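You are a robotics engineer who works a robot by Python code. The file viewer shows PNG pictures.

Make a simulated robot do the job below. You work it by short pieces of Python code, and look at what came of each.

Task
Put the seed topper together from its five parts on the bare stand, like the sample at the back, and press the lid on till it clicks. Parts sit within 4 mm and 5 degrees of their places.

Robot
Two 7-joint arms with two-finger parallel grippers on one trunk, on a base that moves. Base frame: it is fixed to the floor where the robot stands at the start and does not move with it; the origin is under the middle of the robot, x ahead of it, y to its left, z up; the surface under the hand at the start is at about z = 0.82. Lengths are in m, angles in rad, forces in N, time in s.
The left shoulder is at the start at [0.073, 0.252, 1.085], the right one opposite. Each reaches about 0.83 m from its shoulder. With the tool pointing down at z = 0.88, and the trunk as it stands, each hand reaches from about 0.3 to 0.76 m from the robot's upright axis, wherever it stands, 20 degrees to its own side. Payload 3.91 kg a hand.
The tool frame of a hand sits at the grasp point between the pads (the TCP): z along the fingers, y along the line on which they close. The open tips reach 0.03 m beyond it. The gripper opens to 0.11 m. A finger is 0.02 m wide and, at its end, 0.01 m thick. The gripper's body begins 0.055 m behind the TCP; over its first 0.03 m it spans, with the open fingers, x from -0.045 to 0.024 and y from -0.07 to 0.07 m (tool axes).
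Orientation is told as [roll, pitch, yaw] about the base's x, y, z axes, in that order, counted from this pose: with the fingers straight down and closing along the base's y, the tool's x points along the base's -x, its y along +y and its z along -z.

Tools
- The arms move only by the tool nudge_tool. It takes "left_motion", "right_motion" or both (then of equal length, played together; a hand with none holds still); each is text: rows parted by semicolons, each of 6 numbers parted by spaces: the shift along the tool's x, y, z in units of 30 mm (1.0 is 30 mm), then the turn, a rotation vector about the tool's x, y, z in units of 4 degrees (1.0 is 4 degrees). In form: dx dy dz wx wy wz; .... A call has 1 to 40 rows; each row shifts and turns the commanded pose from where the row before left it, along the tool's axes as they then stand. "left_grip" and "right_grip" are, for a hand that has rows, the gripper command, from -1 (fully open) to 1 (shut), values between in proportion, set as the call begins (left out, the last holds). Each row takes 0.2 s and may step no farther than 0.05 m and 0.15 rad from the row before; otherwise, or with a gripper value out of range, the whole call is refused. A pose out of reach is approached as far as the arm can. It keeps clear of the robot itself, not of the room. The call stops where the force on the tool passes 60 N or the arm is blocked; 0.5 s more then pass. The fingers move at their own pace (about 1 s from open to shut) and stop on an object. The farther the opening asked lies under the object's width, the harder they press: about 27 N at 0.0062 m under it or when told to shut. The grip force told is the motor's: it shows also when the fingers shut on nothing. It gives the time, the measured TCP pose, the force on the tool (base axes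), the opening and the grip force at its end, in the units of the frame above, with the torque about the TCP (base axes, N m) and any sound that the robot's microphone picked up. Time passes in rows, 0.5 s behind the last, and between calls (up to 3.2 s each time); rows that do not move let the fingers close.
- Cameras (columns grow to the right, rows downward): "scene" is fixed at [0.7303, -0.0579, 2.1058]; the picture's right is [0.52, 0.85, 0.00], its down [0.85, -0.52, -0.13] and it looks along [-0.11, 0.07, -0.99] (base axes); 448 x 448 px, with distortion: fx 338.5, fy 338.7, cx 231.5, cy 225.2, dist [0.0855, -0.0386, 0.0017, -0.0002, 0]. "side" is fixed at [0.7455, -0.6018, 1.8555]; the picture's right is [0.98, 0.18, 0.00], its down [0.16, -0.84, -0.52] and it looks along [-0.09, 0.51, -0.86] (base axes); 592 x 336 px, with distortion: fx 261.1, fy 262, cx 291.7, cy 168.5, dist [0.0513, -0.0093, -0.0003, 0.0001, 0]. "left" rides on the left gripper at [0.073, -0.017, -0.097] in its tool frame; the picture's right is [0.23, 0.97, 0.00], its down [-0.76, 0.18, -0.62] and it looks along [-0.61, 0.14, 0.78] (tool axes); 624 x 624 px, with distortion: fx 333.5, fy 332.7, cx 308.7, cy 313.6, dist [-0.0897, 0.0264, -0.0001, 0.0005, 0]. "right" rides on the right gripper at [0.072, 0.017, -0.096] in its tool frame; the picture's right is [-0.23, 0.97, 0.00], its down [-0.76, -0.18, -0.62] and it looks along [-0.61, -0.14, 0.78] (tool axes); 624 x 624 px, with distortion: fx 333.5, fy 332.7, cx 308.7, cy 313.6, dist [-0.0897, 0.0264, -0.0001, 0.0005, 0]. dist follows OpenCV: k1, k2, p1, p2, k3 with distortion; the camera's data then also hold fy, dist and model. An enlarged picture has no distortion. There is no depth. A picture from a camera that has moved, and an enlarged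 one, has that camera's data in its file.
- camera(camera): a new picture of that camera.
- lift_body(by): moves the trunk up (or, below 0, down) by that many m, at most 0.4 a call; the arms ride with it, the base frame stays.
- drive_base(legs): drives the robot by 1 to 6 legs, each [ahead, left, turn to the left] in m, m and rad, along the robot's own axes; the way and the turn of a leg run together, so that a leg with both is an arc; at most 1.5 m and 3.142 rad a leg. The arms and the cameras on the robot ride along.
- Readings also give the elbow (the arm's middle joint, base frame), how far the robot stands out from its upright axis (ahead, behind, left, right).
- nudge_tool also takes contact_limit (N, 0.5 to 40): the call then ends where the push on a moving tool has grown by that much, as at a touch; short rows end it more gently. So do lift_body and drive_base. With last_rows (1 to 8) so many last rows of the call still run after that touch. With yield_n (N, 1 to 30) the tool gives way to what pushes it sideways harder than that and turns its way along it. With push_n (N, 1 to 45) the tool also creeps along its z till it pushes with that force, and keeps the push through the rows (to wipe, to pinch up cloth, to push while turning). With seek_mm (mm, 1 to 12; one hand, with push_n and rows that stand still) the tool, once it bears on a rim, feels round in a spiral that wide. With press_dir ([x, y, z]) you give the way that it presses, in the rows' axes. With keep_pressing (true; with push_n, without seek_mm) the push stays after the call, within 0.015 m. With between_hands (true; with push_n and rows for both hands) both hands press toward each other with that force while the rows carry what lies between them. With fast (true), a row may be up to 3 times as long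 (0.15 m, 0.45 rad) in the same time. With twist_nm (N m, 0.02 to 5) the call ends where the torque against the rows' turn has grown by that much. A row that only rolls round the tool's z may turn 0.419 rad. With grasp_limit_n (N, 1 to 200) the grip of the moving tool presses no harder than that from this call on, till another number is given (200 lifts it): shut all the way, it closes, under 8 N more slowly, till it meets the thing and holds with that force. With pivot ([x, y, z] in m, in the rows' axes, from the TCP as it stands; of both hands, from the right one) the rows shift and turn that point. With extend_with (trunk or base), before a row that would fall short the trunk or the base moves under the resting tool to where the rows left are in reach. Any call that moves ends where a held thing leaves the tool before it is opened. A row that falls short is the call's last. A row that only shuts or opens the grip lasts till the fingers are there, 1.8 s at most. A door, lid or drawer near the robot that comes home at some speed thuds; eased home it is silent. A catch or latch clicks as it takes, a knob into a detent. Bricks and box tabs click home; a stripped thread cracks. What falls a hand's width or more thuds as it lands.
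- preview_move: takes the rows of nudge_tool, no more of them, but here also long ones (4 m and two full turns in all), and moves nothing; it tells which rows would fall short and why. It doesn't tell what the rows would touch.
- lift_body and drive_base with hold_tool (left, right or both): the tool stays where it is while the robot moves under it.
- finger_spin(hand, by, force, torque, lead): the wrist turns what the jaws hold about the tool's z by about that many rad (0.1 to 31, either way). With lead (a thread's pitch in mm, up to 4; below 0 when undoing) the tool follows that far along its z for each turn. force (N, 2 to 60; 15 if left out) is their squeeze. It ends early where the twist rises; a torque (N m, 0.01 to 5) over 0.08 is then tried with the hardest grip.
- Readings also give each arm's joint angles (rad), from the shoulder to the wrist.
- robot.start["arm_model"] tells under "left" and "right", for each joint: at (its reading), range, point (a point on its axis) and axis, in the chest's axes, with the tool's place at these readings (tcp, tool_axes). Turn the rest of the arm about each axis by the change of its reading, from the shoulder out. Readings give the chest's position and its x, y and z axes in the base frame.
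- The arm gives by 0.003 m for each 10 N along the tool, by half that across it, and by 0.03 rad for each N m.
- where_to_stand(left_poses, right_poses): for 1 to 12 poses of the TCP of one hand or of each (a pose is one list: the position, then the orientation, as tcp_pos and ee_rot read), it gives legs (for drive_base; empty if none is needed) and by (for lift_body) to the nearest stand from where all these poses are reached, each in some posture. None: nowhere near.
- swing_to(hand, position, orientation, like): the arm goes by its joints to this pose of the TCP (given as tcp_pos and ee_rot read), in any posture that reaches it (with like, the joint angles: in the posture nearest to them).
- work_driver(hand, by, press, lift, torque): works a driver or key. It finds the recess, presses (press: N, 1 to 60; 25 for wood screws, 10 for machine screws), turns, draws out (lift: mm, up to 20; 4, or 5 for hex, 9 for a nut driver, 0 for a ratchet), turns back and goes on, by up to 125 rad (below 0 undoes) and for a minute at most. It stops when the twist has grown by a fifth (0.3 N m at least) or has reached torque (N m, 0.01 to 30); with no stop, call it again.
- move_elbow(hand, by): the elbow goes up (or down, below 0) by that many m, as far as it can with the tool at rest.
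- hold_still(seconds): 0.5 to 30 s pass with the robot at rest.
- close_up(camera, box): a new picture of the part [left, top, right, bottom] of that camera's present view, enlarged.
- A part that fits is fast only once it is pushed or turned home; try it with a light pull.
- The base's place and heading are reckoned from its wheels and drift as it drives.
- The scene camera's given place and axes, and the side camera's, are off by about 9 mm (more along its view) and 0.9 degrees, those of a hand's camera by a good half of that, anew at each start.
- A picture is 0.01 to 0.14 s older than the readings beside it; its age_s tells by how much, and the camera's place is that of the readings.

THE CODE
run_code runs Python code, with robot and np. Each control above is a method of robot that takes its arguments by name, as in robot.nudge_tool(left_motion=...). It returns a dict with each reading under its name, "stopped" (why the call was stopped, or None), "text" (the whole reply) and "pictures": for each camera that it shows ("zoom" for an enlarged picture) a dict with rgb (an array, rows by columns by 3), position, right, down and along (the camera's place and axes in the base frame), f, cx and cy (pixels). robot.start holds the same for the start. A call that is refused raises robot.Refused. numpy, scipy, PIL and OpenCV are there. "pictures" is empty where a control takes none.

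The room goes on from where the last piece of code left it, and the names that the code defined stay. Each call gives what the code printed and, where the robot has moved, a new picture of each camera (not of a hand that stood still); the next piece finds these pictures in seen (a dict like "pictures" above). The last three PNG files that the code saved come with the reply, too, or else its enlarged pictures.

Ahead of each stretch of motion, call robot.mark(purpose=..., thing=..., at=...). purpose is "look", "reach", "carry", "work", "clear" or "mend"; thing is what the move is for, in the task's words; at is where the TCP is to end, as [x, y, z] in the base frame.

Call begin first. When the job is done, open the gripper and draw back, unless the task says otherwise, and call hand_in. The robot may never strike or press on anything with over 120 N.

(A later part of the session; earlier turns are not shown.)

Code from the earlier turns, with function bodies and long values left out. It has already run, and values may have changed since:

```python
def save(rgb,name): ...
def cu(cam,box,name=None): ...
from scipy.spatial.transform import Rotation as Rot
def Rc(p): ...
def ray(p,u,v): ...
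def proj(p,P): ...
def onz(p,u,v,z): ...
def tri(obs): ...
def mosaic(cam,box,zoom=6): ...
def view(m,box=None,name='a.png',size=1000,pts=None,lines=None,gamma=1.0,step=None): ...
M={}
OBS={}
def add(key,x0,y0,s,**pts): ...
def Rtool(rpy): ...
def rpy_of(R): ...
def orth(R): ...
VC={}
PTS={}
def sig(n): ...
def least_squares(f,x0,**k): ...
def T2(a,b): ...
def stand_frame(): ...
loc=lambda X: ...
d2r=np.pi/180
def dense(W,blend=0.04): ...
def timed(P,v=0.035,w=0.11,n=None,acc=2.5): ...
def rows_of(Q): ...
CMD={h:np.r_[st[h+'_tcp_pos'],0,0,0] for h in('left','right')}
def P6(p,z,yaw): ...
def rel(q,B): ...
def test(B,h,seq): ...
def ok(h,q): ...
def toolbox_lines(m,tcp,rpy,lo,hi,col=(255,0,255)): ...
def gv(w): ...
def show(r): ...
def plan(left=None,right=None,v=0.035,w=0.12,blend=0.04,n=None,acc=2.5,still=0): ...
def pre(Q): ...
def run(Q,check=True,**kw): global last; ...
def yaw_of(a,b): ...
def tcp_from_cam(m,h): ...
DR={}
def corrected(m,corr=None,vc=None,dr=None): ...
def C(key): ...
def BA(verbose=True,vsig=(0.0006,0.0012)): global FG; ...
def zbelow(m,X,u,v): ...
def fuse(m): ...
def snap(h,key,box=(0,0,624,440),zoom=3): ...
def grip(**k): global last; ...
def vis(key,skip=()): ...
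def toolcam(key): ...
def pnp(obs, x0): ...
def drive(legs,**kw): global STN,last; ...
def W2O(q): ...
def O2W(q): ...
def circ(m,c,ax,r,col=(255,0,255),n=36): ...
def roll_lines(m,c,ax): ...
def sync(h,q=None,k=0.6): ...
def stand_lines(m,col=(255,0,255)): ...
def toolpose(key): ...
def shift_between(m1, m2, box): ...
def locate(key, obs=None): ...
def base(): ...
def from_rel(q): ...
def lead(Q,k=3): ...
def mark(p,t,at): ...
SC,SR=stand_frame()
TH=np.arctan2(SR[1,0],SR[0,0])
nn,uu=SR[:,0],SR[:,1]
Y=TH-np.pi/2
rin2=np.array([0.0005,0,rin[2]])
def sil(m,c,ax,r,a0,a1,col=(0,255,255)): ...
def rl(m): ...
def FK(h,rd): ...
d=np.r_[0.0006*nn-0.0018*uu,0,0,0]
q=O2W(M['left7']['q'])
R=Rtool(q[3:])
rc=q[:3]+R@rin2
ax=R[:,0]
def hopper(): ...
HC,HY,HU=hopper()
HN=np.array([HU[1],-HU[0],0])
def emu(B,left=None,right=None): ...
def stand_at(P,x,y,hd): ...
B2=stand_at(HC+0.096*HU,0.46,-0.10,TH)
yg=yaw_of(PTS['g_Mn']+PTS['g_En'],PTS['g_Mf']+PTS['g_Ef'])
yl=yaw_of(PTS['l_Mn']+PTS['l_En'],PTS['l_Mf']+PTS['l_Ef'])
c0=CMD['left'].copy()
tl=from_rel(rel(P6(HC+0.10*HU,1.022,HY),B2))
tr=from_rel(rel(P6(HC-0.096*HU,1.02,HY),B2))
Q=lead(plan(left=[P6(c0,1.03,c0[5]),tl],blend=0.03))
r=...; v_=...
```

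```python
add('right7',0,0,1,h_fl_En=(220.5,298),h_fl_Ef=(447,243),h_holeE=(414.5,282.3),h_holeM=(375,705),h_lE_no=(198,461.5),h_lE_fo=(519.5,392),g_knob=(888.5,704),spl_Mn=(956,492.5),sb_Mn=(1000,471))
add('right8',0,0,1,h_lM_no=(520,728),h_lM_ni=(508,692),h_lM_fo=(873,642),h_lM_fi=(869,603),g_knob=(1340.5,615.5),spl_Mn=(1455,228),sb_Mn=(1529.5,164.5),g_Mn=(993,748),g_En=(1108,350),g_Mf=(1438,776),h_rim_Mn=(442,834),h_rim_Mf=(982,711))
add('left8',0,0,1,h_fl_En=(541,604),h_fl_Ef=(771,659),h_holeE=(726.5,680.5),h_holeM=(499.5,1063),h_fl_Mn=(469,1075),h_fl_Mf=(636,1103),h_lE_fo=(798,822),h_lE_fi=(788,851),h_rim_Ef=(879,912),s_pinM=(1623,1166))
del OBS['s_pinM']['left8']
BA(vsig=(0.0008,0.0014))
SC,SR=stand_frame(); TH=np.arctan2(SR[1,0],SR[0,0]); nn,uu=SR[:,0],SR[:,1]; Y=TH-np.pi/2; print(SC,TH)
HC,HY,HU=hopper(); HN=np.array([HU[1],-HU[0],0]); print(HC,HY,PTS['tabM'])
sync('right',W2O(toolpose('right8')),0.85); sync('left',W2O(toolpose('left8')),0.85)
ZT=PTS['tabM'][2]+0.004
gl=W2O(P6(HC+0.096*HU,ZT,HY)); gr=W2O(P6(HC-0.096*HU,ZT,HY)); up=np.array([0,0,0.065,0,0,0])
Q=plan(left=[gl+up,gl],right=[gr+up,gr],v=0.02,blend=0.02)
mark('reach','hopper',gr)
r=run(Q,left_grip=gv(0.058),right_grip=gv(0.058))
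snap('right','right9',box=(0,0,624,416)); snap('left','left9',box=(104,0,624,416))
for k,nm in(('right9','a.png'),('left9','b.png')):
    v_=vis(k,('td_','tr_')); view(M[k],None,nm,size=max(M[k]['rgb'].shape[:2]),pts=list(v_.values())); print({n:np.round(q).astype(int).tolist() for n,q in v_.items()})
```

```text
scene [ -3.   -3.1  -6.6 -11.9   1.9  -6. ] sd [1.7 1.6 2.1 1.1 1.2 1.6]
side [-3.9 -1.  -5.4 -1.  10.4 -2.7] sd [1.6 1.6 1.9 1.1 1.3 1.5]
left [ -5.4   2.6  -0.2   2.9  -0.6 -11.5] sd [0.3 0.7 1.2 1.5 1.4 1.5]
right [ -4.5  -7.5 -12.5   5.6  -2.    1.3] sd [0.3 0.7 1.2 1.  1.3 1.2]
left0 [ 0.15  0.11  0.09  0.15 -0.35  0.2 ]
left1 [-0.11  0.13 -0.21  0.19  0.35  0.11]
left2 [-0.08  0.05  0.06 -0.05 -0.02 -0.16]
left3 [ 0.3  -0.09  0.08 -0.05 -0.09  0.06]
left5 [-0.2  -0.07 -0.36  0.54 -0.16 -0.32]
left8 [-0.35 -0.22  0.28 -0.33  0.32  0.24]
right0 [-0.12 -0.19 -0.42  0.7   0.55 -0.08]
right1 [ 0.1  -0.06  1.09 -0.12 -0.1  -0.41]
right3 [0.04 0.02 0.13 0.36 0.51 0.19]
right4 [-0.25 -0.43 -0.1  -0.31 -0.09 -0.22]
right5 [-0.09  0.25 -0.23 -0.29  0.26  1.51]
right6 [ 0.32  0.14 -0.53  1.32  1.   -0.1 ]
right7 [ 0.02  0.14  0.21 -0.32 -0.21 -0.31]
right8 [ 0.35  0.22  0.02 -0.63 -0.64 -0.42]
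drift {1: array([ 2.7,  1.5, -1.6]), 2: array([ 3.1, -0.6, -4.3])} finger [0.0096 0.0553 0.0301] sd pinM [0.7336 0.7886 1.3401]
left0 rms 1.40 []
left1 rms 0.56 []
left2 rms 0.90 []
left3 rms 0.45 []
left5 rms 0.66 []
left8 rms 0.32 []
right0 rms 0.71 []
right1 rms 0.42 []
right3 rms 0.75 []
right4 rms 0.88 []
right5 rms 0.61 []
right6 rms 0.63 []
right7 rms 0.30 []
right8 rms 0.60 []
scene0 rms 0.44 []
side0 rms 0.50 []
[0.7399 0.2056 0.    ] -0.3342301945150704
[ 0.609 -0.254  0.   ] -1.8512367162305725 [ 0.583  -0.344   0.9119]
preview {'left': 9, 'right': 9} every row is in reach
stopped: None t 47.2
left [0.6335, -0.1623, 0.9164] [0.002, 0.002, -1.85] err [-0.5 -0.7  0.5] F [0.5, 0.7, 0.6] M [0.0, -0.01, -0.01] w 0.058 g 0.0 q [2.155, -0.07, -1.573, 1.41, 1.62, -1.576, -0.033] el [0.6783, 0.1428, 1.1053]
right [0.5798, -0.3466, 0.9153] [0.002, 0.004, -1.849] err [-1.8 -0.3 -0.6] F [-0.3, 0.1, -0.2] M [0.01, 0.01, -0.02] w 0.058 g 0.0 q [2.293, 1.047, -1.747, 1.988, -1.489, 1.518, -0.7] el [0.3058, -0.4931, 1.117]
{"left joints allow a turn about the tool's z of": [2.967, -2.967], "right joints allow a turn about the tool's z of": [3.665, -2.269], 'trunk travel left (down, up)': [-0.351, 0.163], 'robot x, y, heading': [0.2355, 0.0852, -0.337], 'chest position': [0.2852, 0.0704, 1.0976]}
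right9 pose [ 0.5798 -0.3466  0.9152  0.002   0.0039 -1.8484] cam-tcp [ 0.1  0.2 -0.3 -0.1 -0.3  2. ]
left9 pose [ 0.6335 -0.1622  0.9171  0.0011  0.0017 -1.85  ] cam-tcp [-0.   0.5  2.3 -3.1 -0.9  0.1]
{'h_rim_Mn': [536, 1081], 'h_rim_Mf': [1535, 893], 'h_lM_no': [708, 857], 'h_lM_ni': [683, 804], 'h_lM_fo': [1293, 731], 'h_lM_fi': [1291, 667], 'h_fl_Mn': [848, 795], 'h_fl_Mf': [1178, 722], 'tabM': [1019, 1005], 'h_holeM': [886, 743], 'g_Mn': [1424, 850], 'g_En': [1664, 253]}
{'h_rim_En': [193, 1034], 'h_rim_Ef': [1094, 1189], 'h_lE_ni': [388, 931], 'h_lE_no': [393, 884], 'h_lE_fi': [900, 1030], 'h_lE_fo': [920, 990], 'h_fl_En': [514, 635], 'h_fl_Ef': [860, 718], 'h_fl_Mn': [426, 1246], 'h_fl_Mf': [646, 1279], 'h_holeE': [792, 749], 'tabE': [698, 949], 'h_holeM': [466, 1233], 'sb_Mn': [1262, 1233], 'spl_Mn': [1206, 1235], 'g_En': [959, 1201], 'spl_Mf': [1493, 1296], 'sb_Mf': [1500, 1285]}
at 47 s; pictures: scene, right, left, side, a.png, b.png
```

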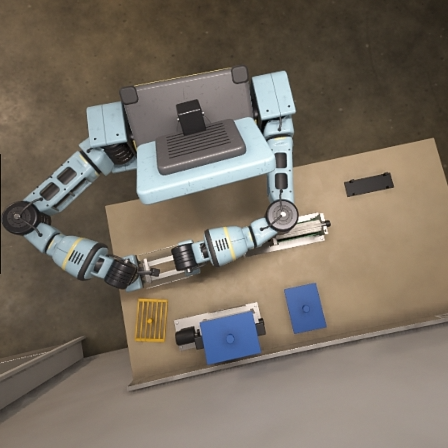

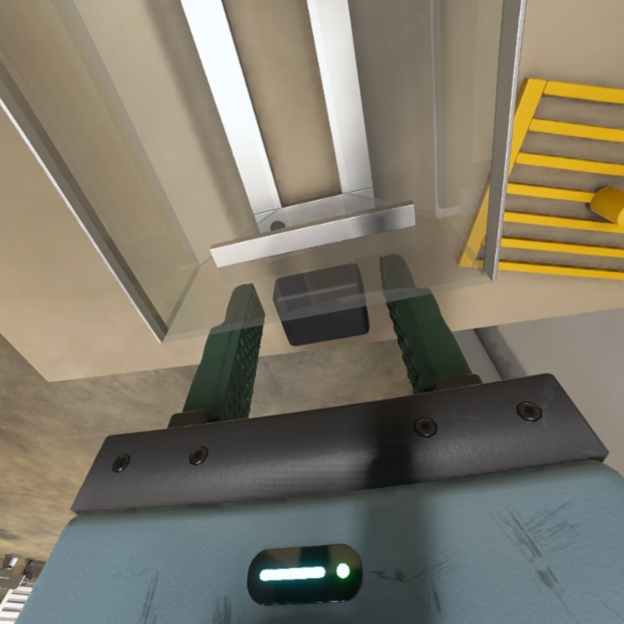

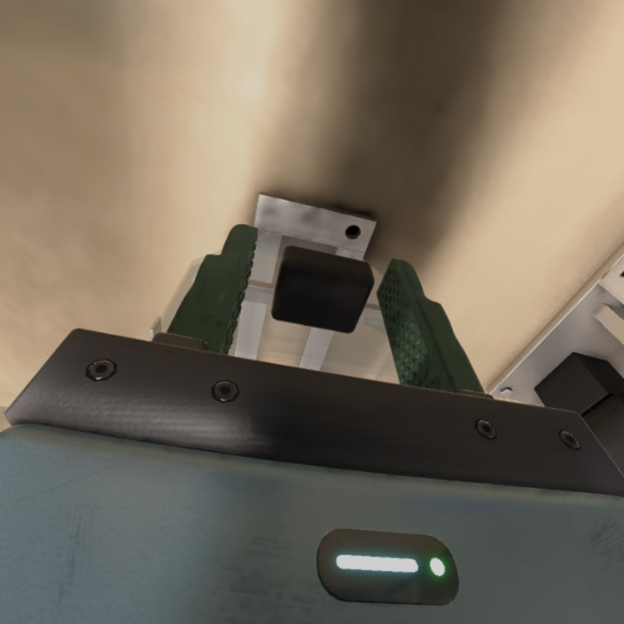

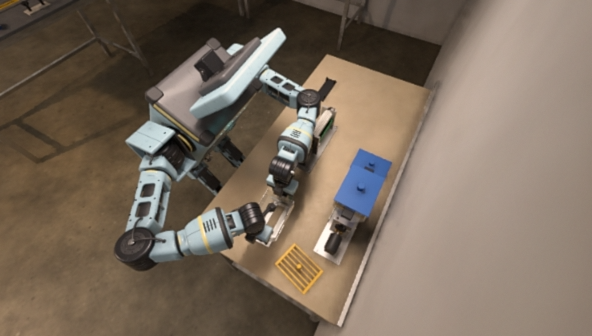

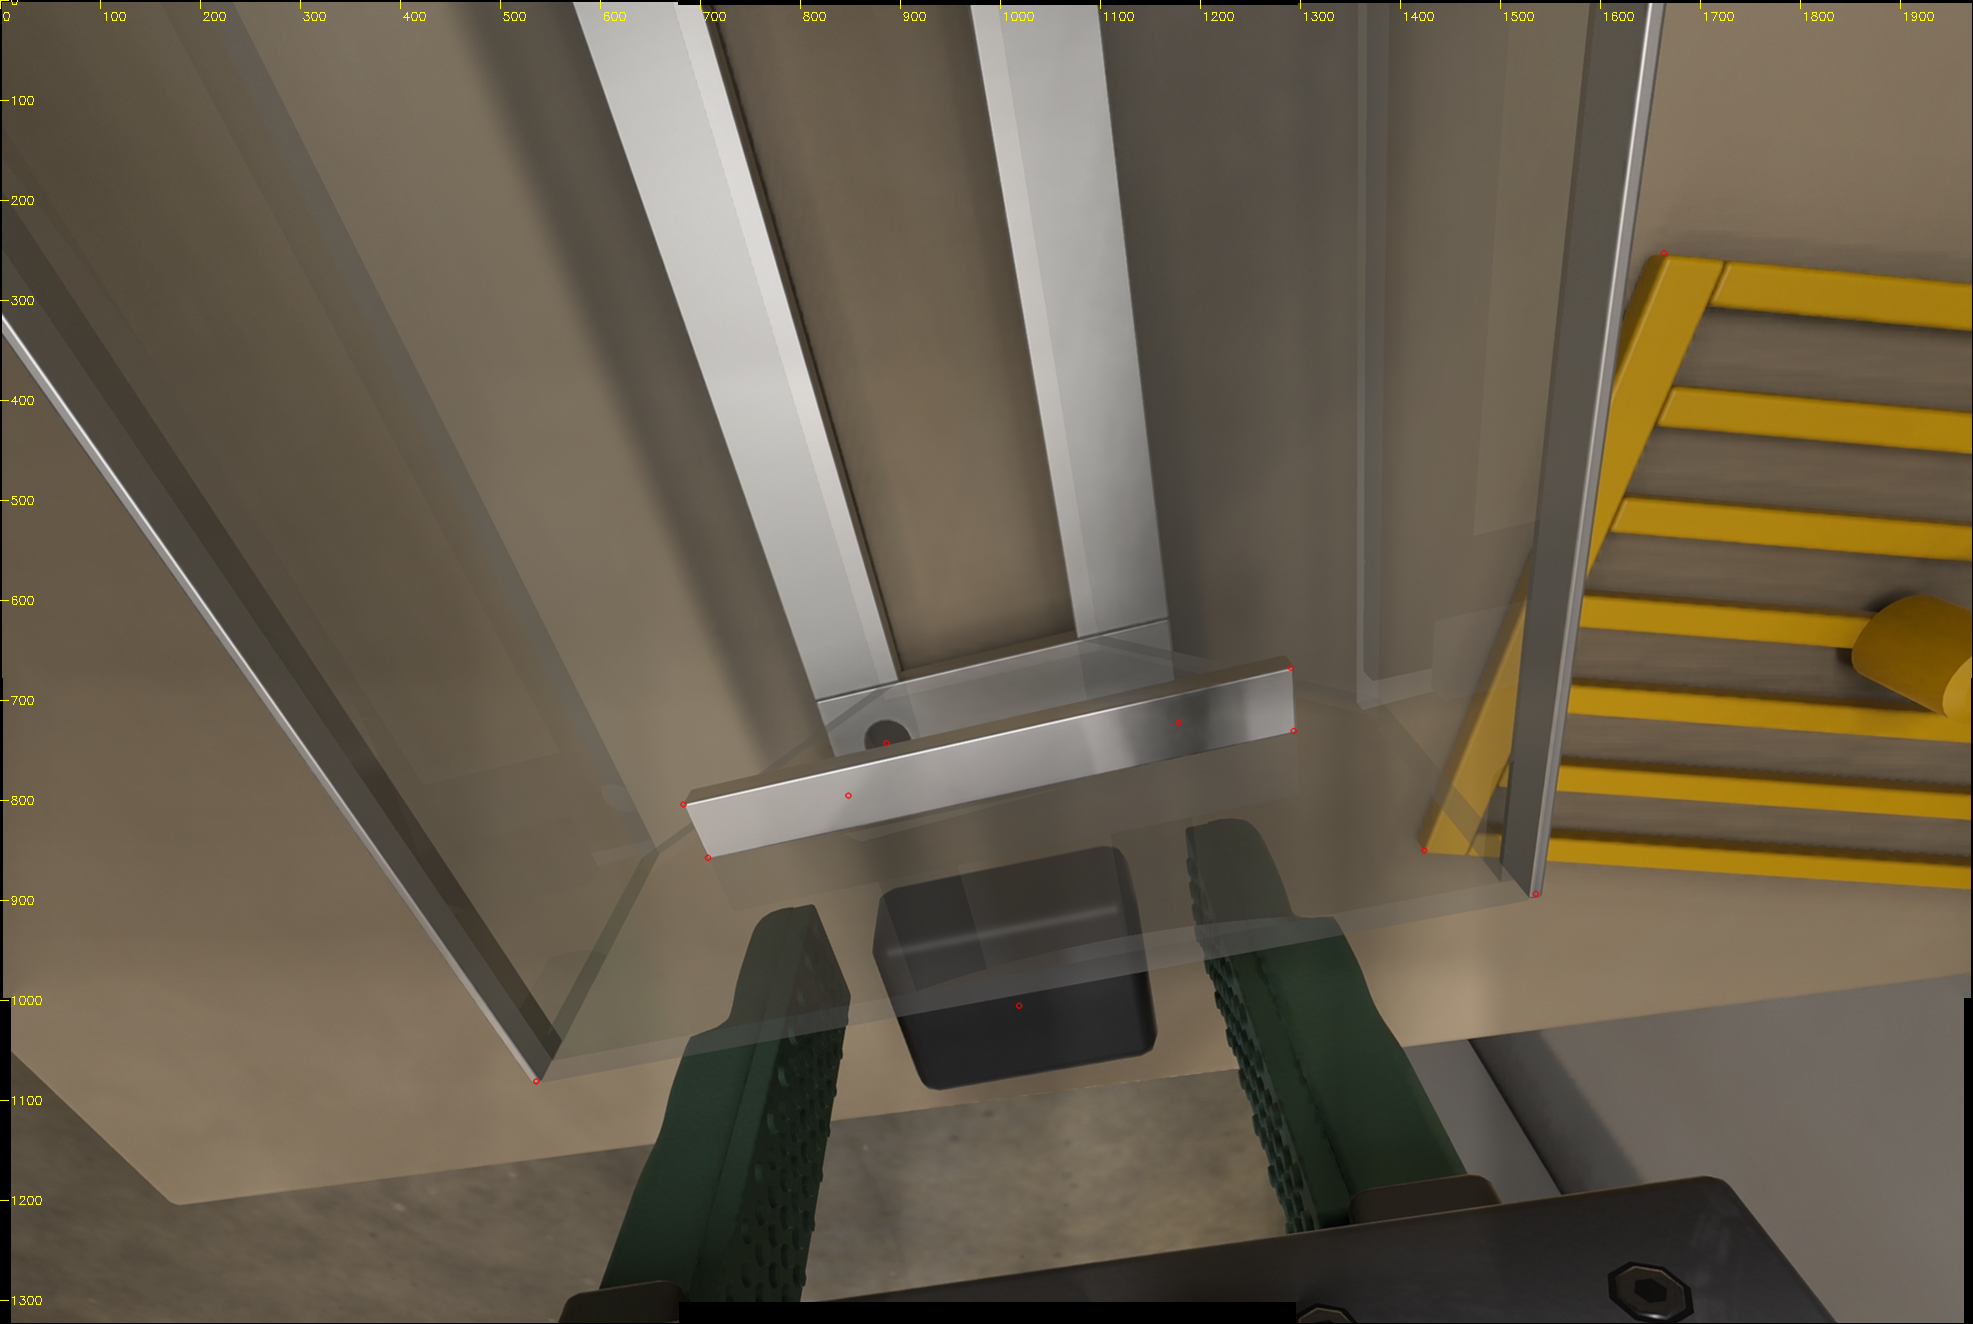

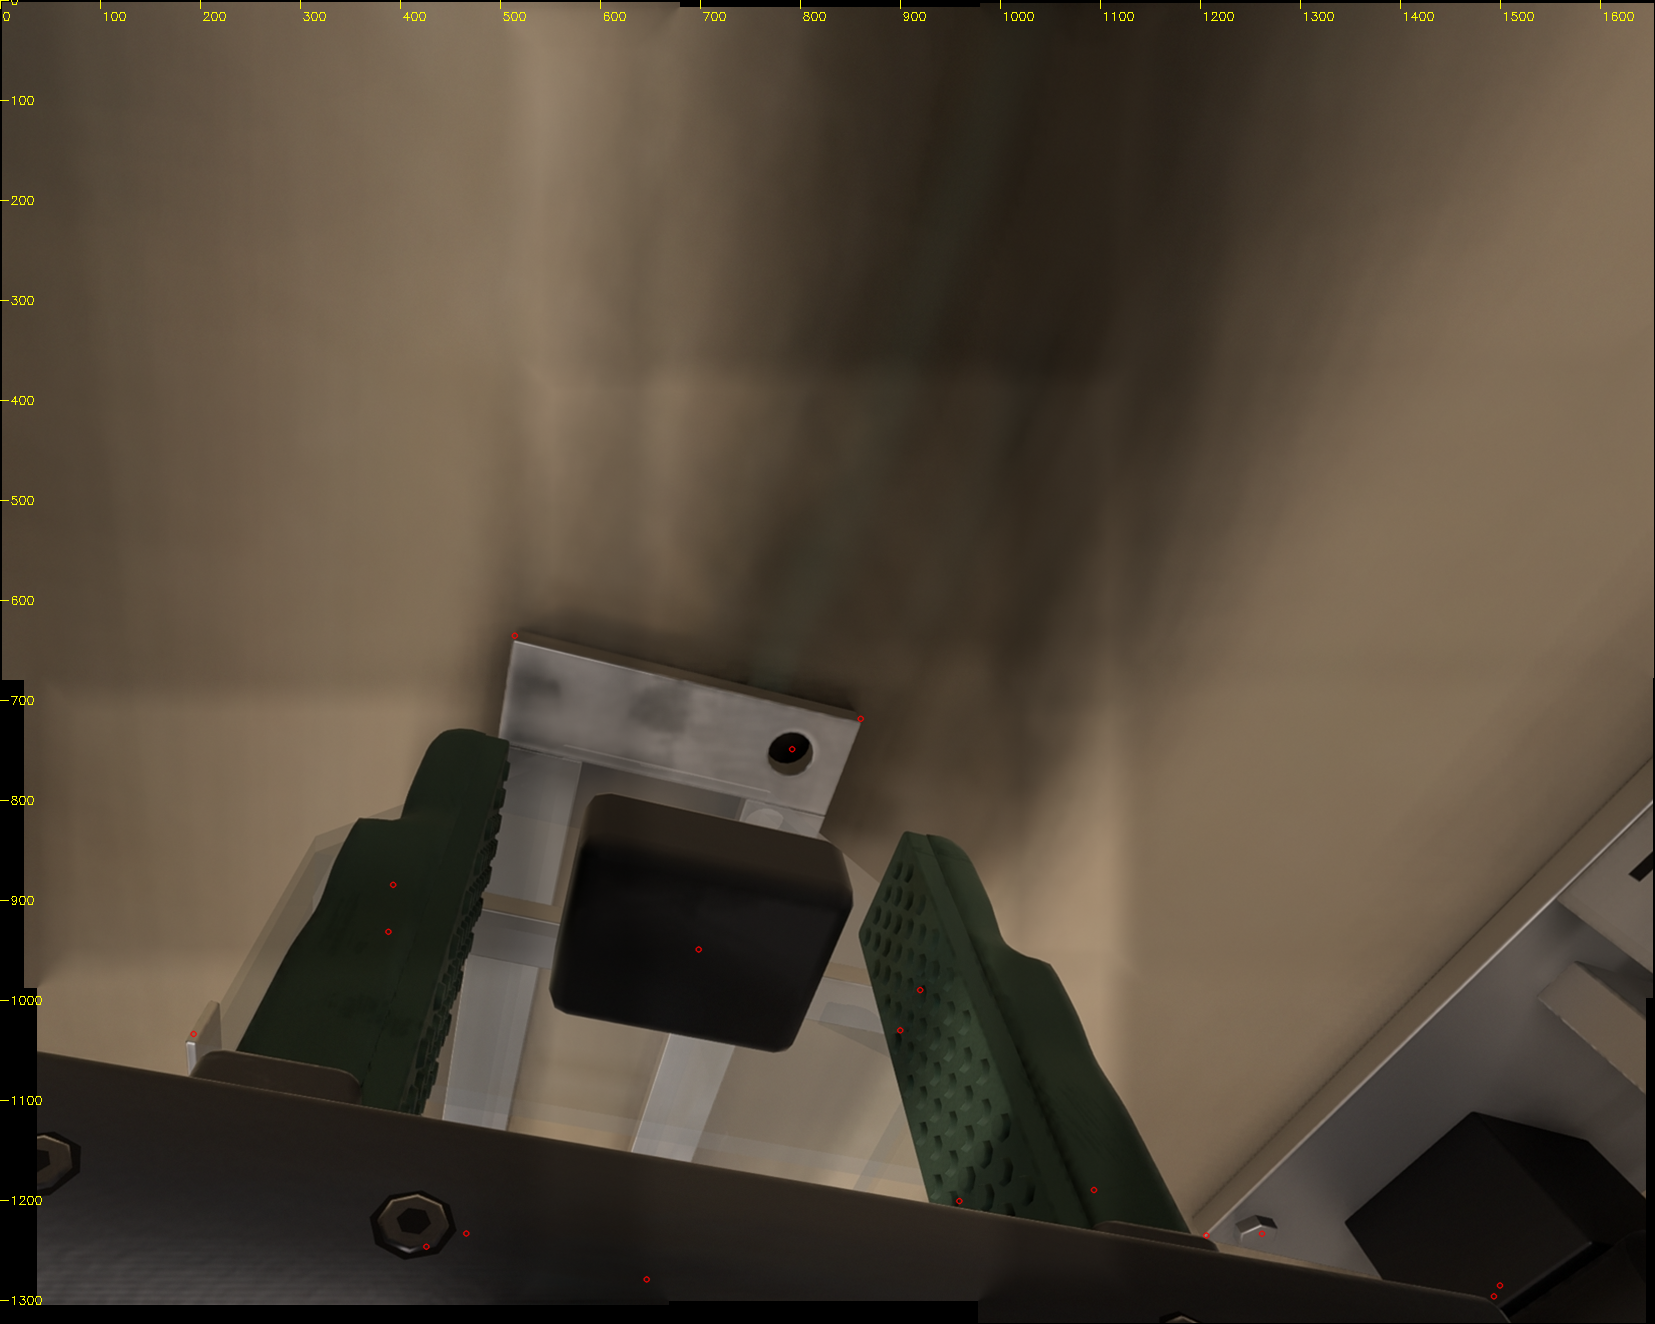

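```python
HM={k:np.array([(PTS[k]-HC)@HN,(PTS[k]-HC)@HU,PTS[k][2]-0.8183]) for k in PTS if k.startswith(('h_','tab'))}
r=grip(left=1,right=1)
def rigid(Wp,c0,**kw):
    # both hands follow a frame that goes from c0 through the way points
    P=timed(dense([c0]+list(Wp),kw.pop('blend',0.04)),**kw); Q={}
    Rf=lambda q:Rot.from_euler('xyz',q[3:]).as_matrix()
    for h in('left','right'):
        o=Rf(c0).T@(CMD[h][:3]-c0[:3]); Ro=Rf(c0).T@Rf(CMD[h])
        Q[h]=np.array([np.r_[q[:3]+Rf(q)@o,Rot.from_matrix(Rf(q)@Ro).as_euler('xyz')] for q in P])
    return Q
if 0.03<r['left_width']<0.04 and 0.03<r['right_width']<0.04:
    c0=np.r_[(CMD['left'][:3]+CMD['right'][:3])/2,0,0,yaw_of(CMD['left'][:3],CMD['right'][:3])]
    B3=stand_at(SC,0.40,0.105,TH-3*d2r)
    e=from_rel(rel(P6(SC-0.012*uu,1.095,Y),B3))
    Q=rigid([P6(c0,0.96,c0[5]),P6(c0+0.3*(e-c0),1.095,c0[5]),e],c0,v=0.025,blend=[0,0.02,0.05,0],acc=3)
    mark('carry','hopper',W2O(P6(SC-0.096*uu,1.051,Y)))
    r=run(Q)
```

```text
stopped: None t 48.3
left [0.6336, -0.1622, 0.916] [0.002, 0.002, -1.85] err [-0.4 -0.6  0.1] F [0.2, -0.5, -0.2] M [-0.07, 0.06, -0.03] w 0.0358 g 27.1 q [2.154, -0.068, -1.573, 1.41, 1.618, -1.576, -0.033] el [0.6783, 0.1428, 1.1053]
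right [0.5801, -0.3467, 0.9153] [0.0, -0.004, -1.848] err [-1.5 -0.4 -0.6] F [1.0, 0.4, -0.5] M [0.02, -0.04, 0.04] w 0.0358 g 26.8 q [2.293, 1.044, -1.747, 1.986, -1.492, 1.524, -0.695] el [0.3094, -0.4932, 1.118]
{"left joints allow a turn about the tool's z of": [2.967, -2.967], "right joints allow a turn about the tool's z of": [3.665, -2.269], 'trunk travel left (down, up)': [-0.351, 0.163], 'robot x, y, heading': [0.2355, 0.0852, -0.337], 'chest position': [0.2852, 0.0704, 1.0975]}
preview {'left': 20, 'right': 20} every row is in reach
stopped: None t 52.7
left [0.6722, 0.1341, 1.0941] [0.004, 0.003, -1.848] err [ 0.9  1.4 -0.9] F [3.5, 4.8, -1.8] M [0.02, 0.03, 0.28] w 0.0358 g 27.3 q [2.499, 0.785, -1.388, 2.046, 2.039, -1.838, -0.162] el [0.6786, 0.4276, 1.1896]
right [0.6183, -0.0512, 1.0945] [0.0, -0.004, -1.85] err [ 0.9  0.4 -0.5] F [-4.2, -4.5, -0.8] M [0.04, -0.06, 0.13] w 0.0358 g 26.9 q [2.615, 0.258, -1.545, 1.733, -1.059, 1.642, -0.127] el [0.4758, -0.3237, 1.2477]
{"left joints allow a turn about the tool's z of": [2.793, -3.316], "right joints allow a turn about the tool's z of": [3.316, -2.967], 'trunk travel left (down, up)': [-0.351, 0.163], 'robot x, y, heading': [0.2355, 0.0852, -0.337], 'chest position': [0.2874, 0.0693, 1.0971]}
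at 53 s; pictures: scene, right, left, side
```

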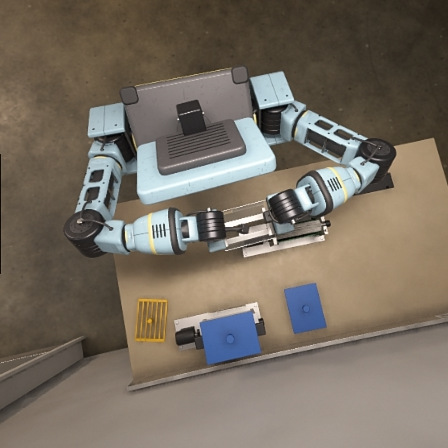

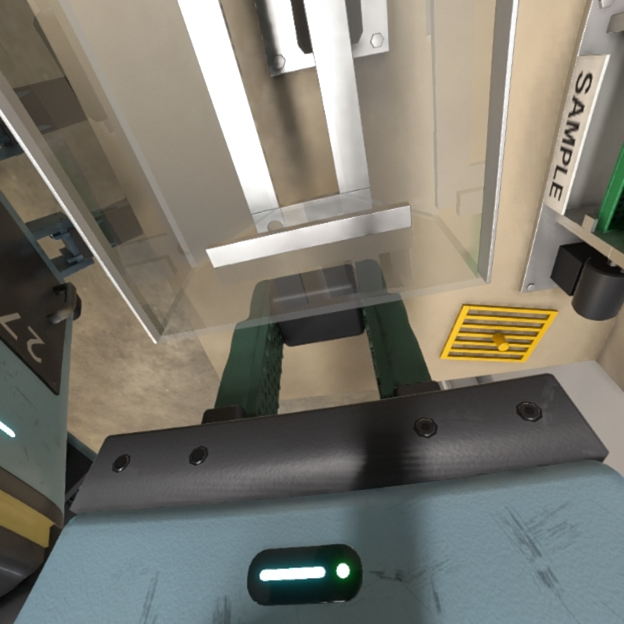

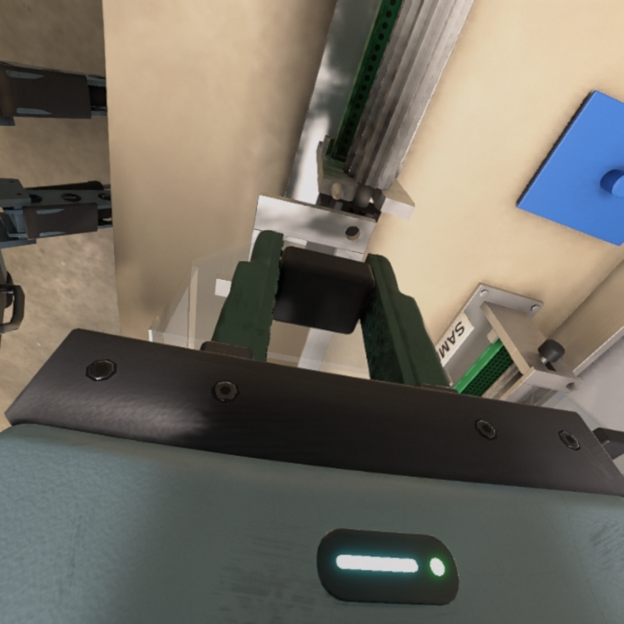

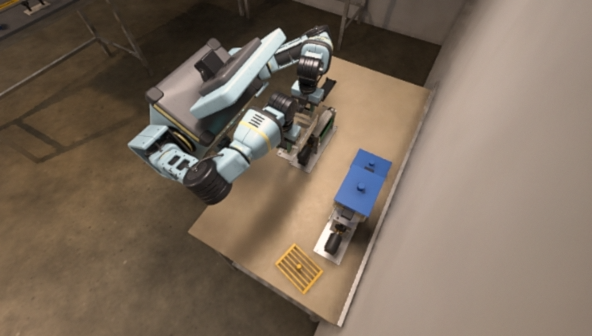

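```python
lg=rel(W2O(P6(B3,0,B3[2])),base()); th=lg[5]; c,s=np.cos(-th/2),np.sin(-th/2); vv=np.array([c*lg[0]-s*lg[1],s*lg[0]+c*lg[1]]); print(lg,vv)
r=drive([[vv[0],vv[1],th]])
snap('right','right10',box=(104,0,624,416)); snap('left','left10',box=(208,0,624,416))
for k,nm in(('right10','a.png'),('left10','b.png')):
    v_=vis(k,('td_','tr_','h_','tab')); view(M[k],None,nm,size=max(M[k]['rgb'].shape[:2]),pts=list(v_.values())); print({n:np.round(q).astype(int).tolist() for n,q in v_.items()})
M['side6']=mosaic('side',[270,95,369,151]); view(M['side6'],None,'c.png',size=2*max(M['side6']['rgb'].shape[:2]))
```

```text
[ 0.0287  0.1931  0.      0.      0.     -0.0453] [0.0243 0.1937]
stopped: None t 55.4
left [0.7652, 0.2859, 1.0946] [0.005, 0.004, -1.894] err [ 1.6 -0.5 -0.4] F [2.6, 4.5, -1.9] M [0.02, -0.01, 0.19] w 0.0358 g 26.9 q [2.499, 0.784, -1.388, 2.044, 2.039, -1.84, -0.164] el [0.7831, 0.5781, 1.1908]
right [0.703, 0.1038, 1.094] [0.0, -0.002, -1.897] err [ 1.1 -0.8 -1. ] F [-2.8, -3.5, -1.9] M [0.06, -0.07, 0.15] w 0.0358 g 27.1 q [2.615, 0.26, -1.545, 1.733, -1.059, 1.642, -0.127] el [0.5484, -0.1613, 1.2498]
{'trunk travel left (down, up)': [-0.351, 0.163], 'robot x, y, heading': [0.3262, 0.2577, -0.38], 'chest position': [0.3774, 0.2399, 1.0973]}
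right10 pose [ 0.7032  0.1038  1.0937  0.     -0.0023 -1.8967] cam-tcp [ 0.8  0.  -0.9  0.1 -1.   0.8]
left10 pose [ 0.7649  0.2862  1.0948  0.0044  0.0031 -1.8946] cam-tcp [-0.9  1.   0.7 -2.  -3.  -2.1]
{'pl_Mn': [591, 801], 'pl_Mf': [852, 746], 'b_Mn': [608, 781], 'b_Mf': [824, 734], 'pinM': [552, 636], 'uM_n_out': [518, 650], 'uM_f_out': [809, 582], 'uM_f_in': [803, 534], 'sM_n_out': [612, 628], 'sM_f_out': [710, 605], 'uM_base_f': [764, 472], 'g_knob': [1181, 1291], 'sb_Mn': [1239, 1162], 'spl_Mn': [1214, 1170], 'g_Mn': [1022, 1306], 'g_En': [1069, 1198], 'g_Mf': [1249, 1310], 'g_Ef': [1323, 1202], 'spl_Mf': [1423, 1140], 'spl_En': [1313, 613], 'sb_Mf': [1412, 1137], 's_pinM': [1505, 1255], 'l_Mn': [1295, 283], 'uM_n_in': [505, 607], 'sb_En': [1345, 635]}
{'pl_Mn': [97, 1064], 'pl_Mf': [305, 1101], 'pl_Ef': [520, 445], 'pl_En': [197, 352], 'b_Mn': [118, 1060], 'b_Mf': [289, 1090], 'b_Ef': [483, 469], 'pinM': [143, 1131], 'pinE': [452, 646], 'uM_n_out': [113, 1103], 'uM_f_out': [316, 1139], 'uM_f_in': [323, 1118], 'uE_n_in': [196, 580], 'uE_n_out': [203, 533], 'uE_f_in': [486, 654], 'uE_f_out': [500, 611], 'sE_n_in': [306, 608], 'sE_f_in': [382, 627], 'sM_n_out': [182, 1115], 'sM_f_out': [250, 1127], 'uM_base_f': [319, 935], 'spl_En': [617, 1138], 'l_En': [803, 746], 'l_Ef': [1146, 834], 'l_Mn': [666, 982], 'l_knob': [918, 943], 'l_Mf': [964, 1045], 'uM_n_in': [117, 1081], 'b_En': [222, 396], 'sb_En': [630, 1158]}
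at 55 s; pictures: scene, right, left, side, a.png, b.png, c.png
```

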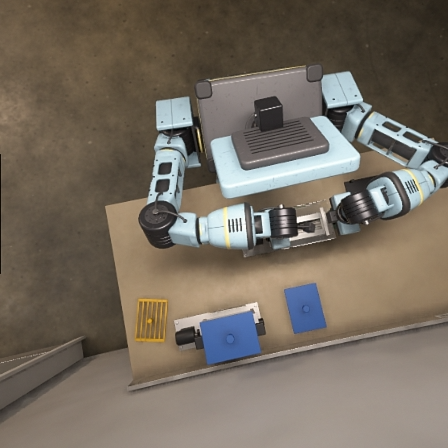

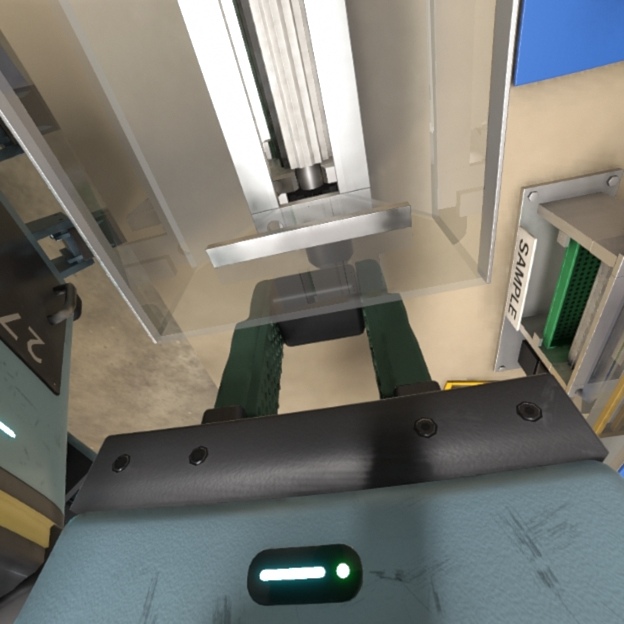

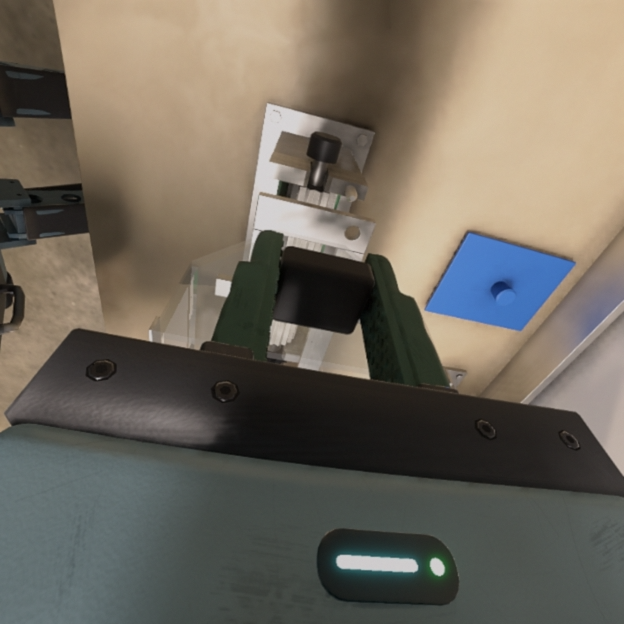

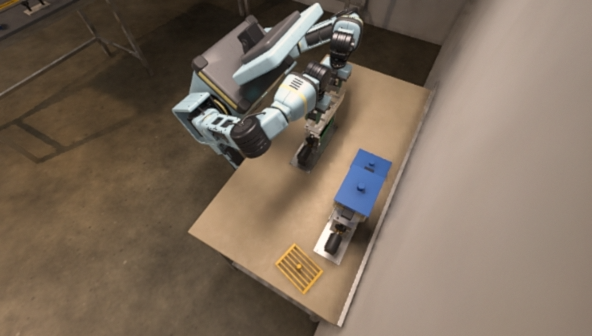

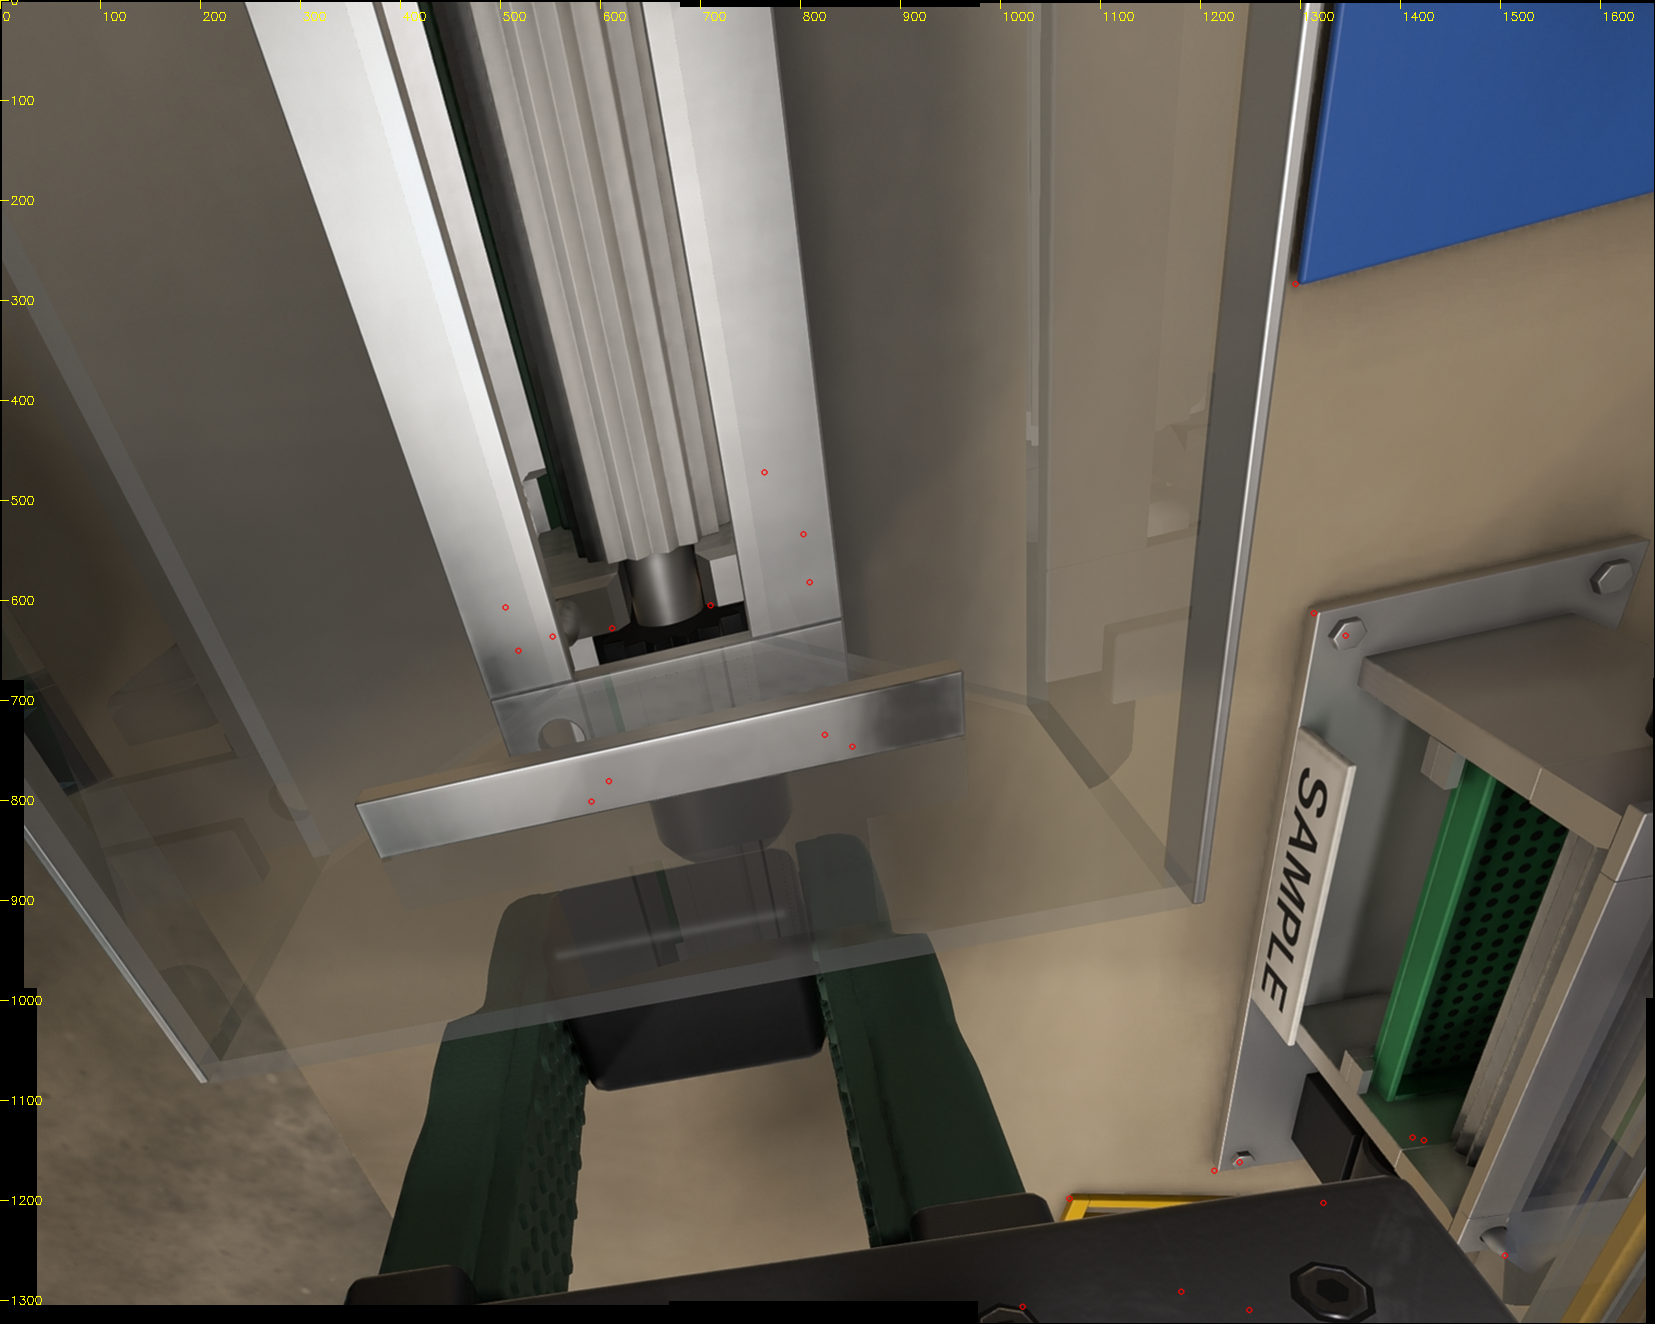

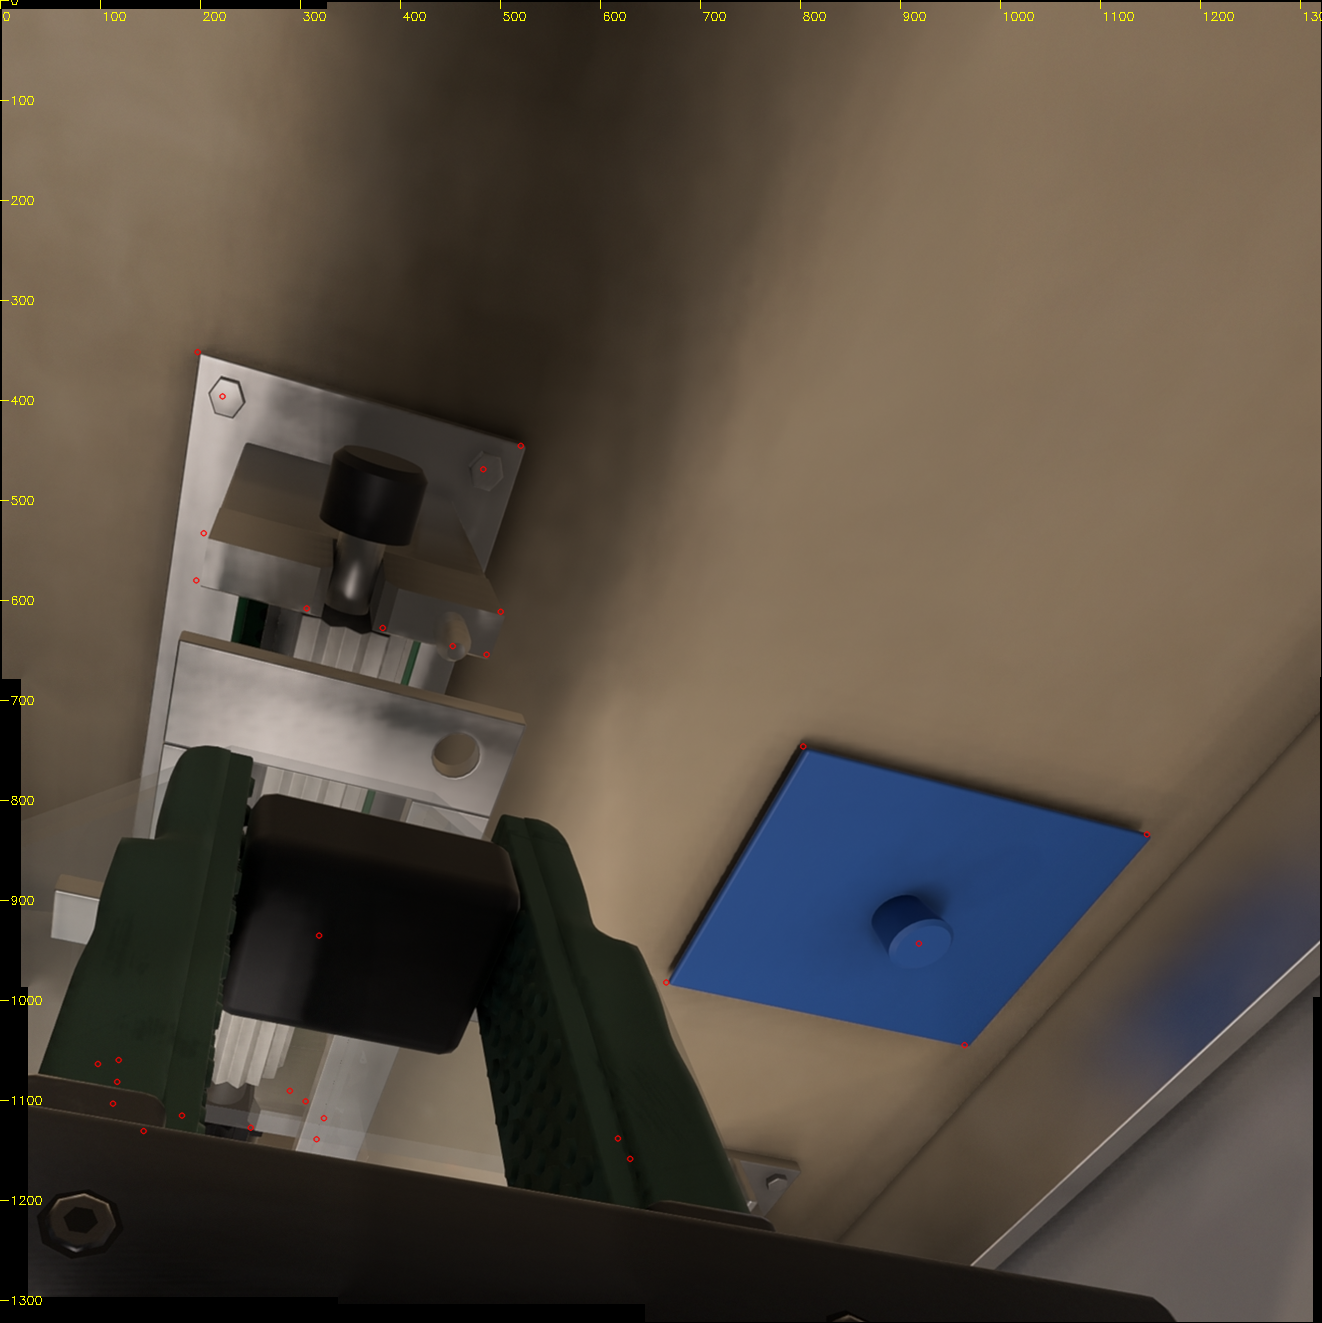

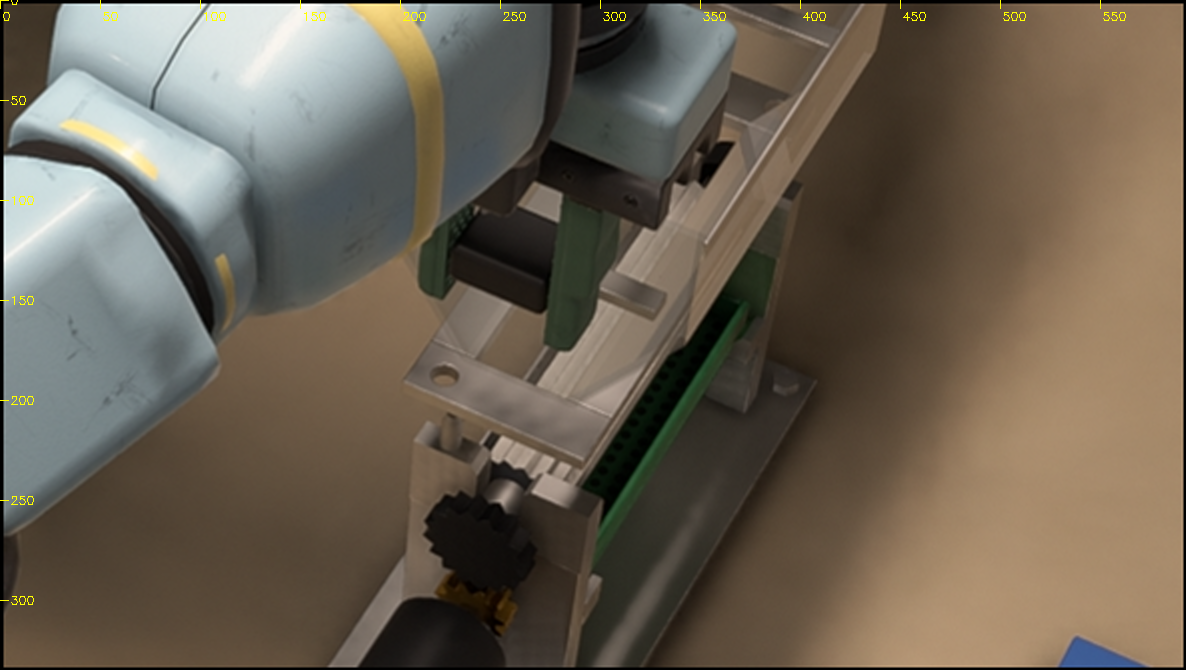

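```python
add('right10',0,0,1,l_Mn=(1301,284),spl_En=(1317,613),sb_En=(1349.5,634.5),spl_Mn=(1219,1169),sb_Mn=(1244,1160.5),sM_f_out=(716,607),sM_n_out=(618,630))
add('left10',0,0,1,pl_En=(201,355),pl_Ef=(524,447),b_En=(226.5,398.5),b_Ef=(486.5,471.5),uE_n_out=(209,538),uE_n_in=(201,585),pinE=(458,650),l_En=(806,748),l_Ef=(1150,836),l_Mn=(668,984),l_Mf=(967,1046),l_knob=(921,944.5))
BA(vsig=(0.0008,0.0014),verbose=False); print(DR,VC['right10']*1000,VC['left10']*1000)
SC,SR=stand_frame(); TH=np.arctan2(SR[1,0],SR[0,0]); nn,uu=SR[:,0],SR[:,1]; Y=TH-np.pi/2; print(SC,TH)
mR,mL,mS=C('right10'),C('left10'),C('side6')
hR=dict(h_lM_ni=(356,804),h_lM_no=(382,858),h_lM_fi=(962,672),h_lM_fo=(964,735),h_holeM=(561,741.5))
hL=dict(h_fl_En=(179,640),h_fl_Ef=(525,724),h_holeE=(456,754.5),h_lE_no=(56,890),h_lE_ni=(52,937))
hS=dict(h_holeM=(445/2,375/2),h_fl_Mn=(403/2,380/2),h_fl_Mf=(583/2,464/2))
def hop_pose(views):
    ob=[(m,HM[k],uv) for m,d in views for k,uv in d.items()]
    x,e=pnp(ob,np.r_[SC[:2],0.99,0,0,TH]); R=Rot.from_rotvec(x[3:]).as_matrix(); print('res',e)
    print('centre',loc(x[:3])*1000,'rot in stand axes (mrad)',Rot.from_matrix(SR.T@R).as_rotvec()*1000)
    for a,b in(('h_holeM','pinM'),('h_holeE','pinE')): print(a,(loc(x[:3]+R@(HM[a]*[1,1,0]))-loc(PTS[b]))*1000)
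    return x[:3],R
hp,hRr=hop_pose([(mR,hR),(mL,hL),(mS,hS)])
```

```text
{1: array([ 0.0028,  0.0014, -0.0019]), 2: array([ 0.0032, -0.0006, -0.0045]), 3: array([ 0.0022,  0.0006, -0.0062])} [ 0.196   0.0525  0.1278 -0.3055  0.1003 -0.7088] [-0.1955 -0.0523 -0.2242 -0.3503  0.1282  0.5922]
[0.74   0.2056 0.    ] -0.3345315348837707
res [ 1.2  2.4  0.   1.  -1.4  0.  -0.5 -0.4  0.6  0.2  0.3 -1.6  0.6 -0.6
  0.8 -1.1  0.8  0.  -0.2 -0.2 -0.  -0.2  0.2  0.2  0.6 -2.1]
centre [ -0.0873 -10.4311 996.6464] rot in stand axes (mrad) [ 3.2248 -0.6642  1.616 ]
h_holeM [  0.0102 -10.641   27.0169]
h_holeE [ -0.4178 -10.3155  27.663 ]
at 55 s; pictures: none, as the robot has not moved
```

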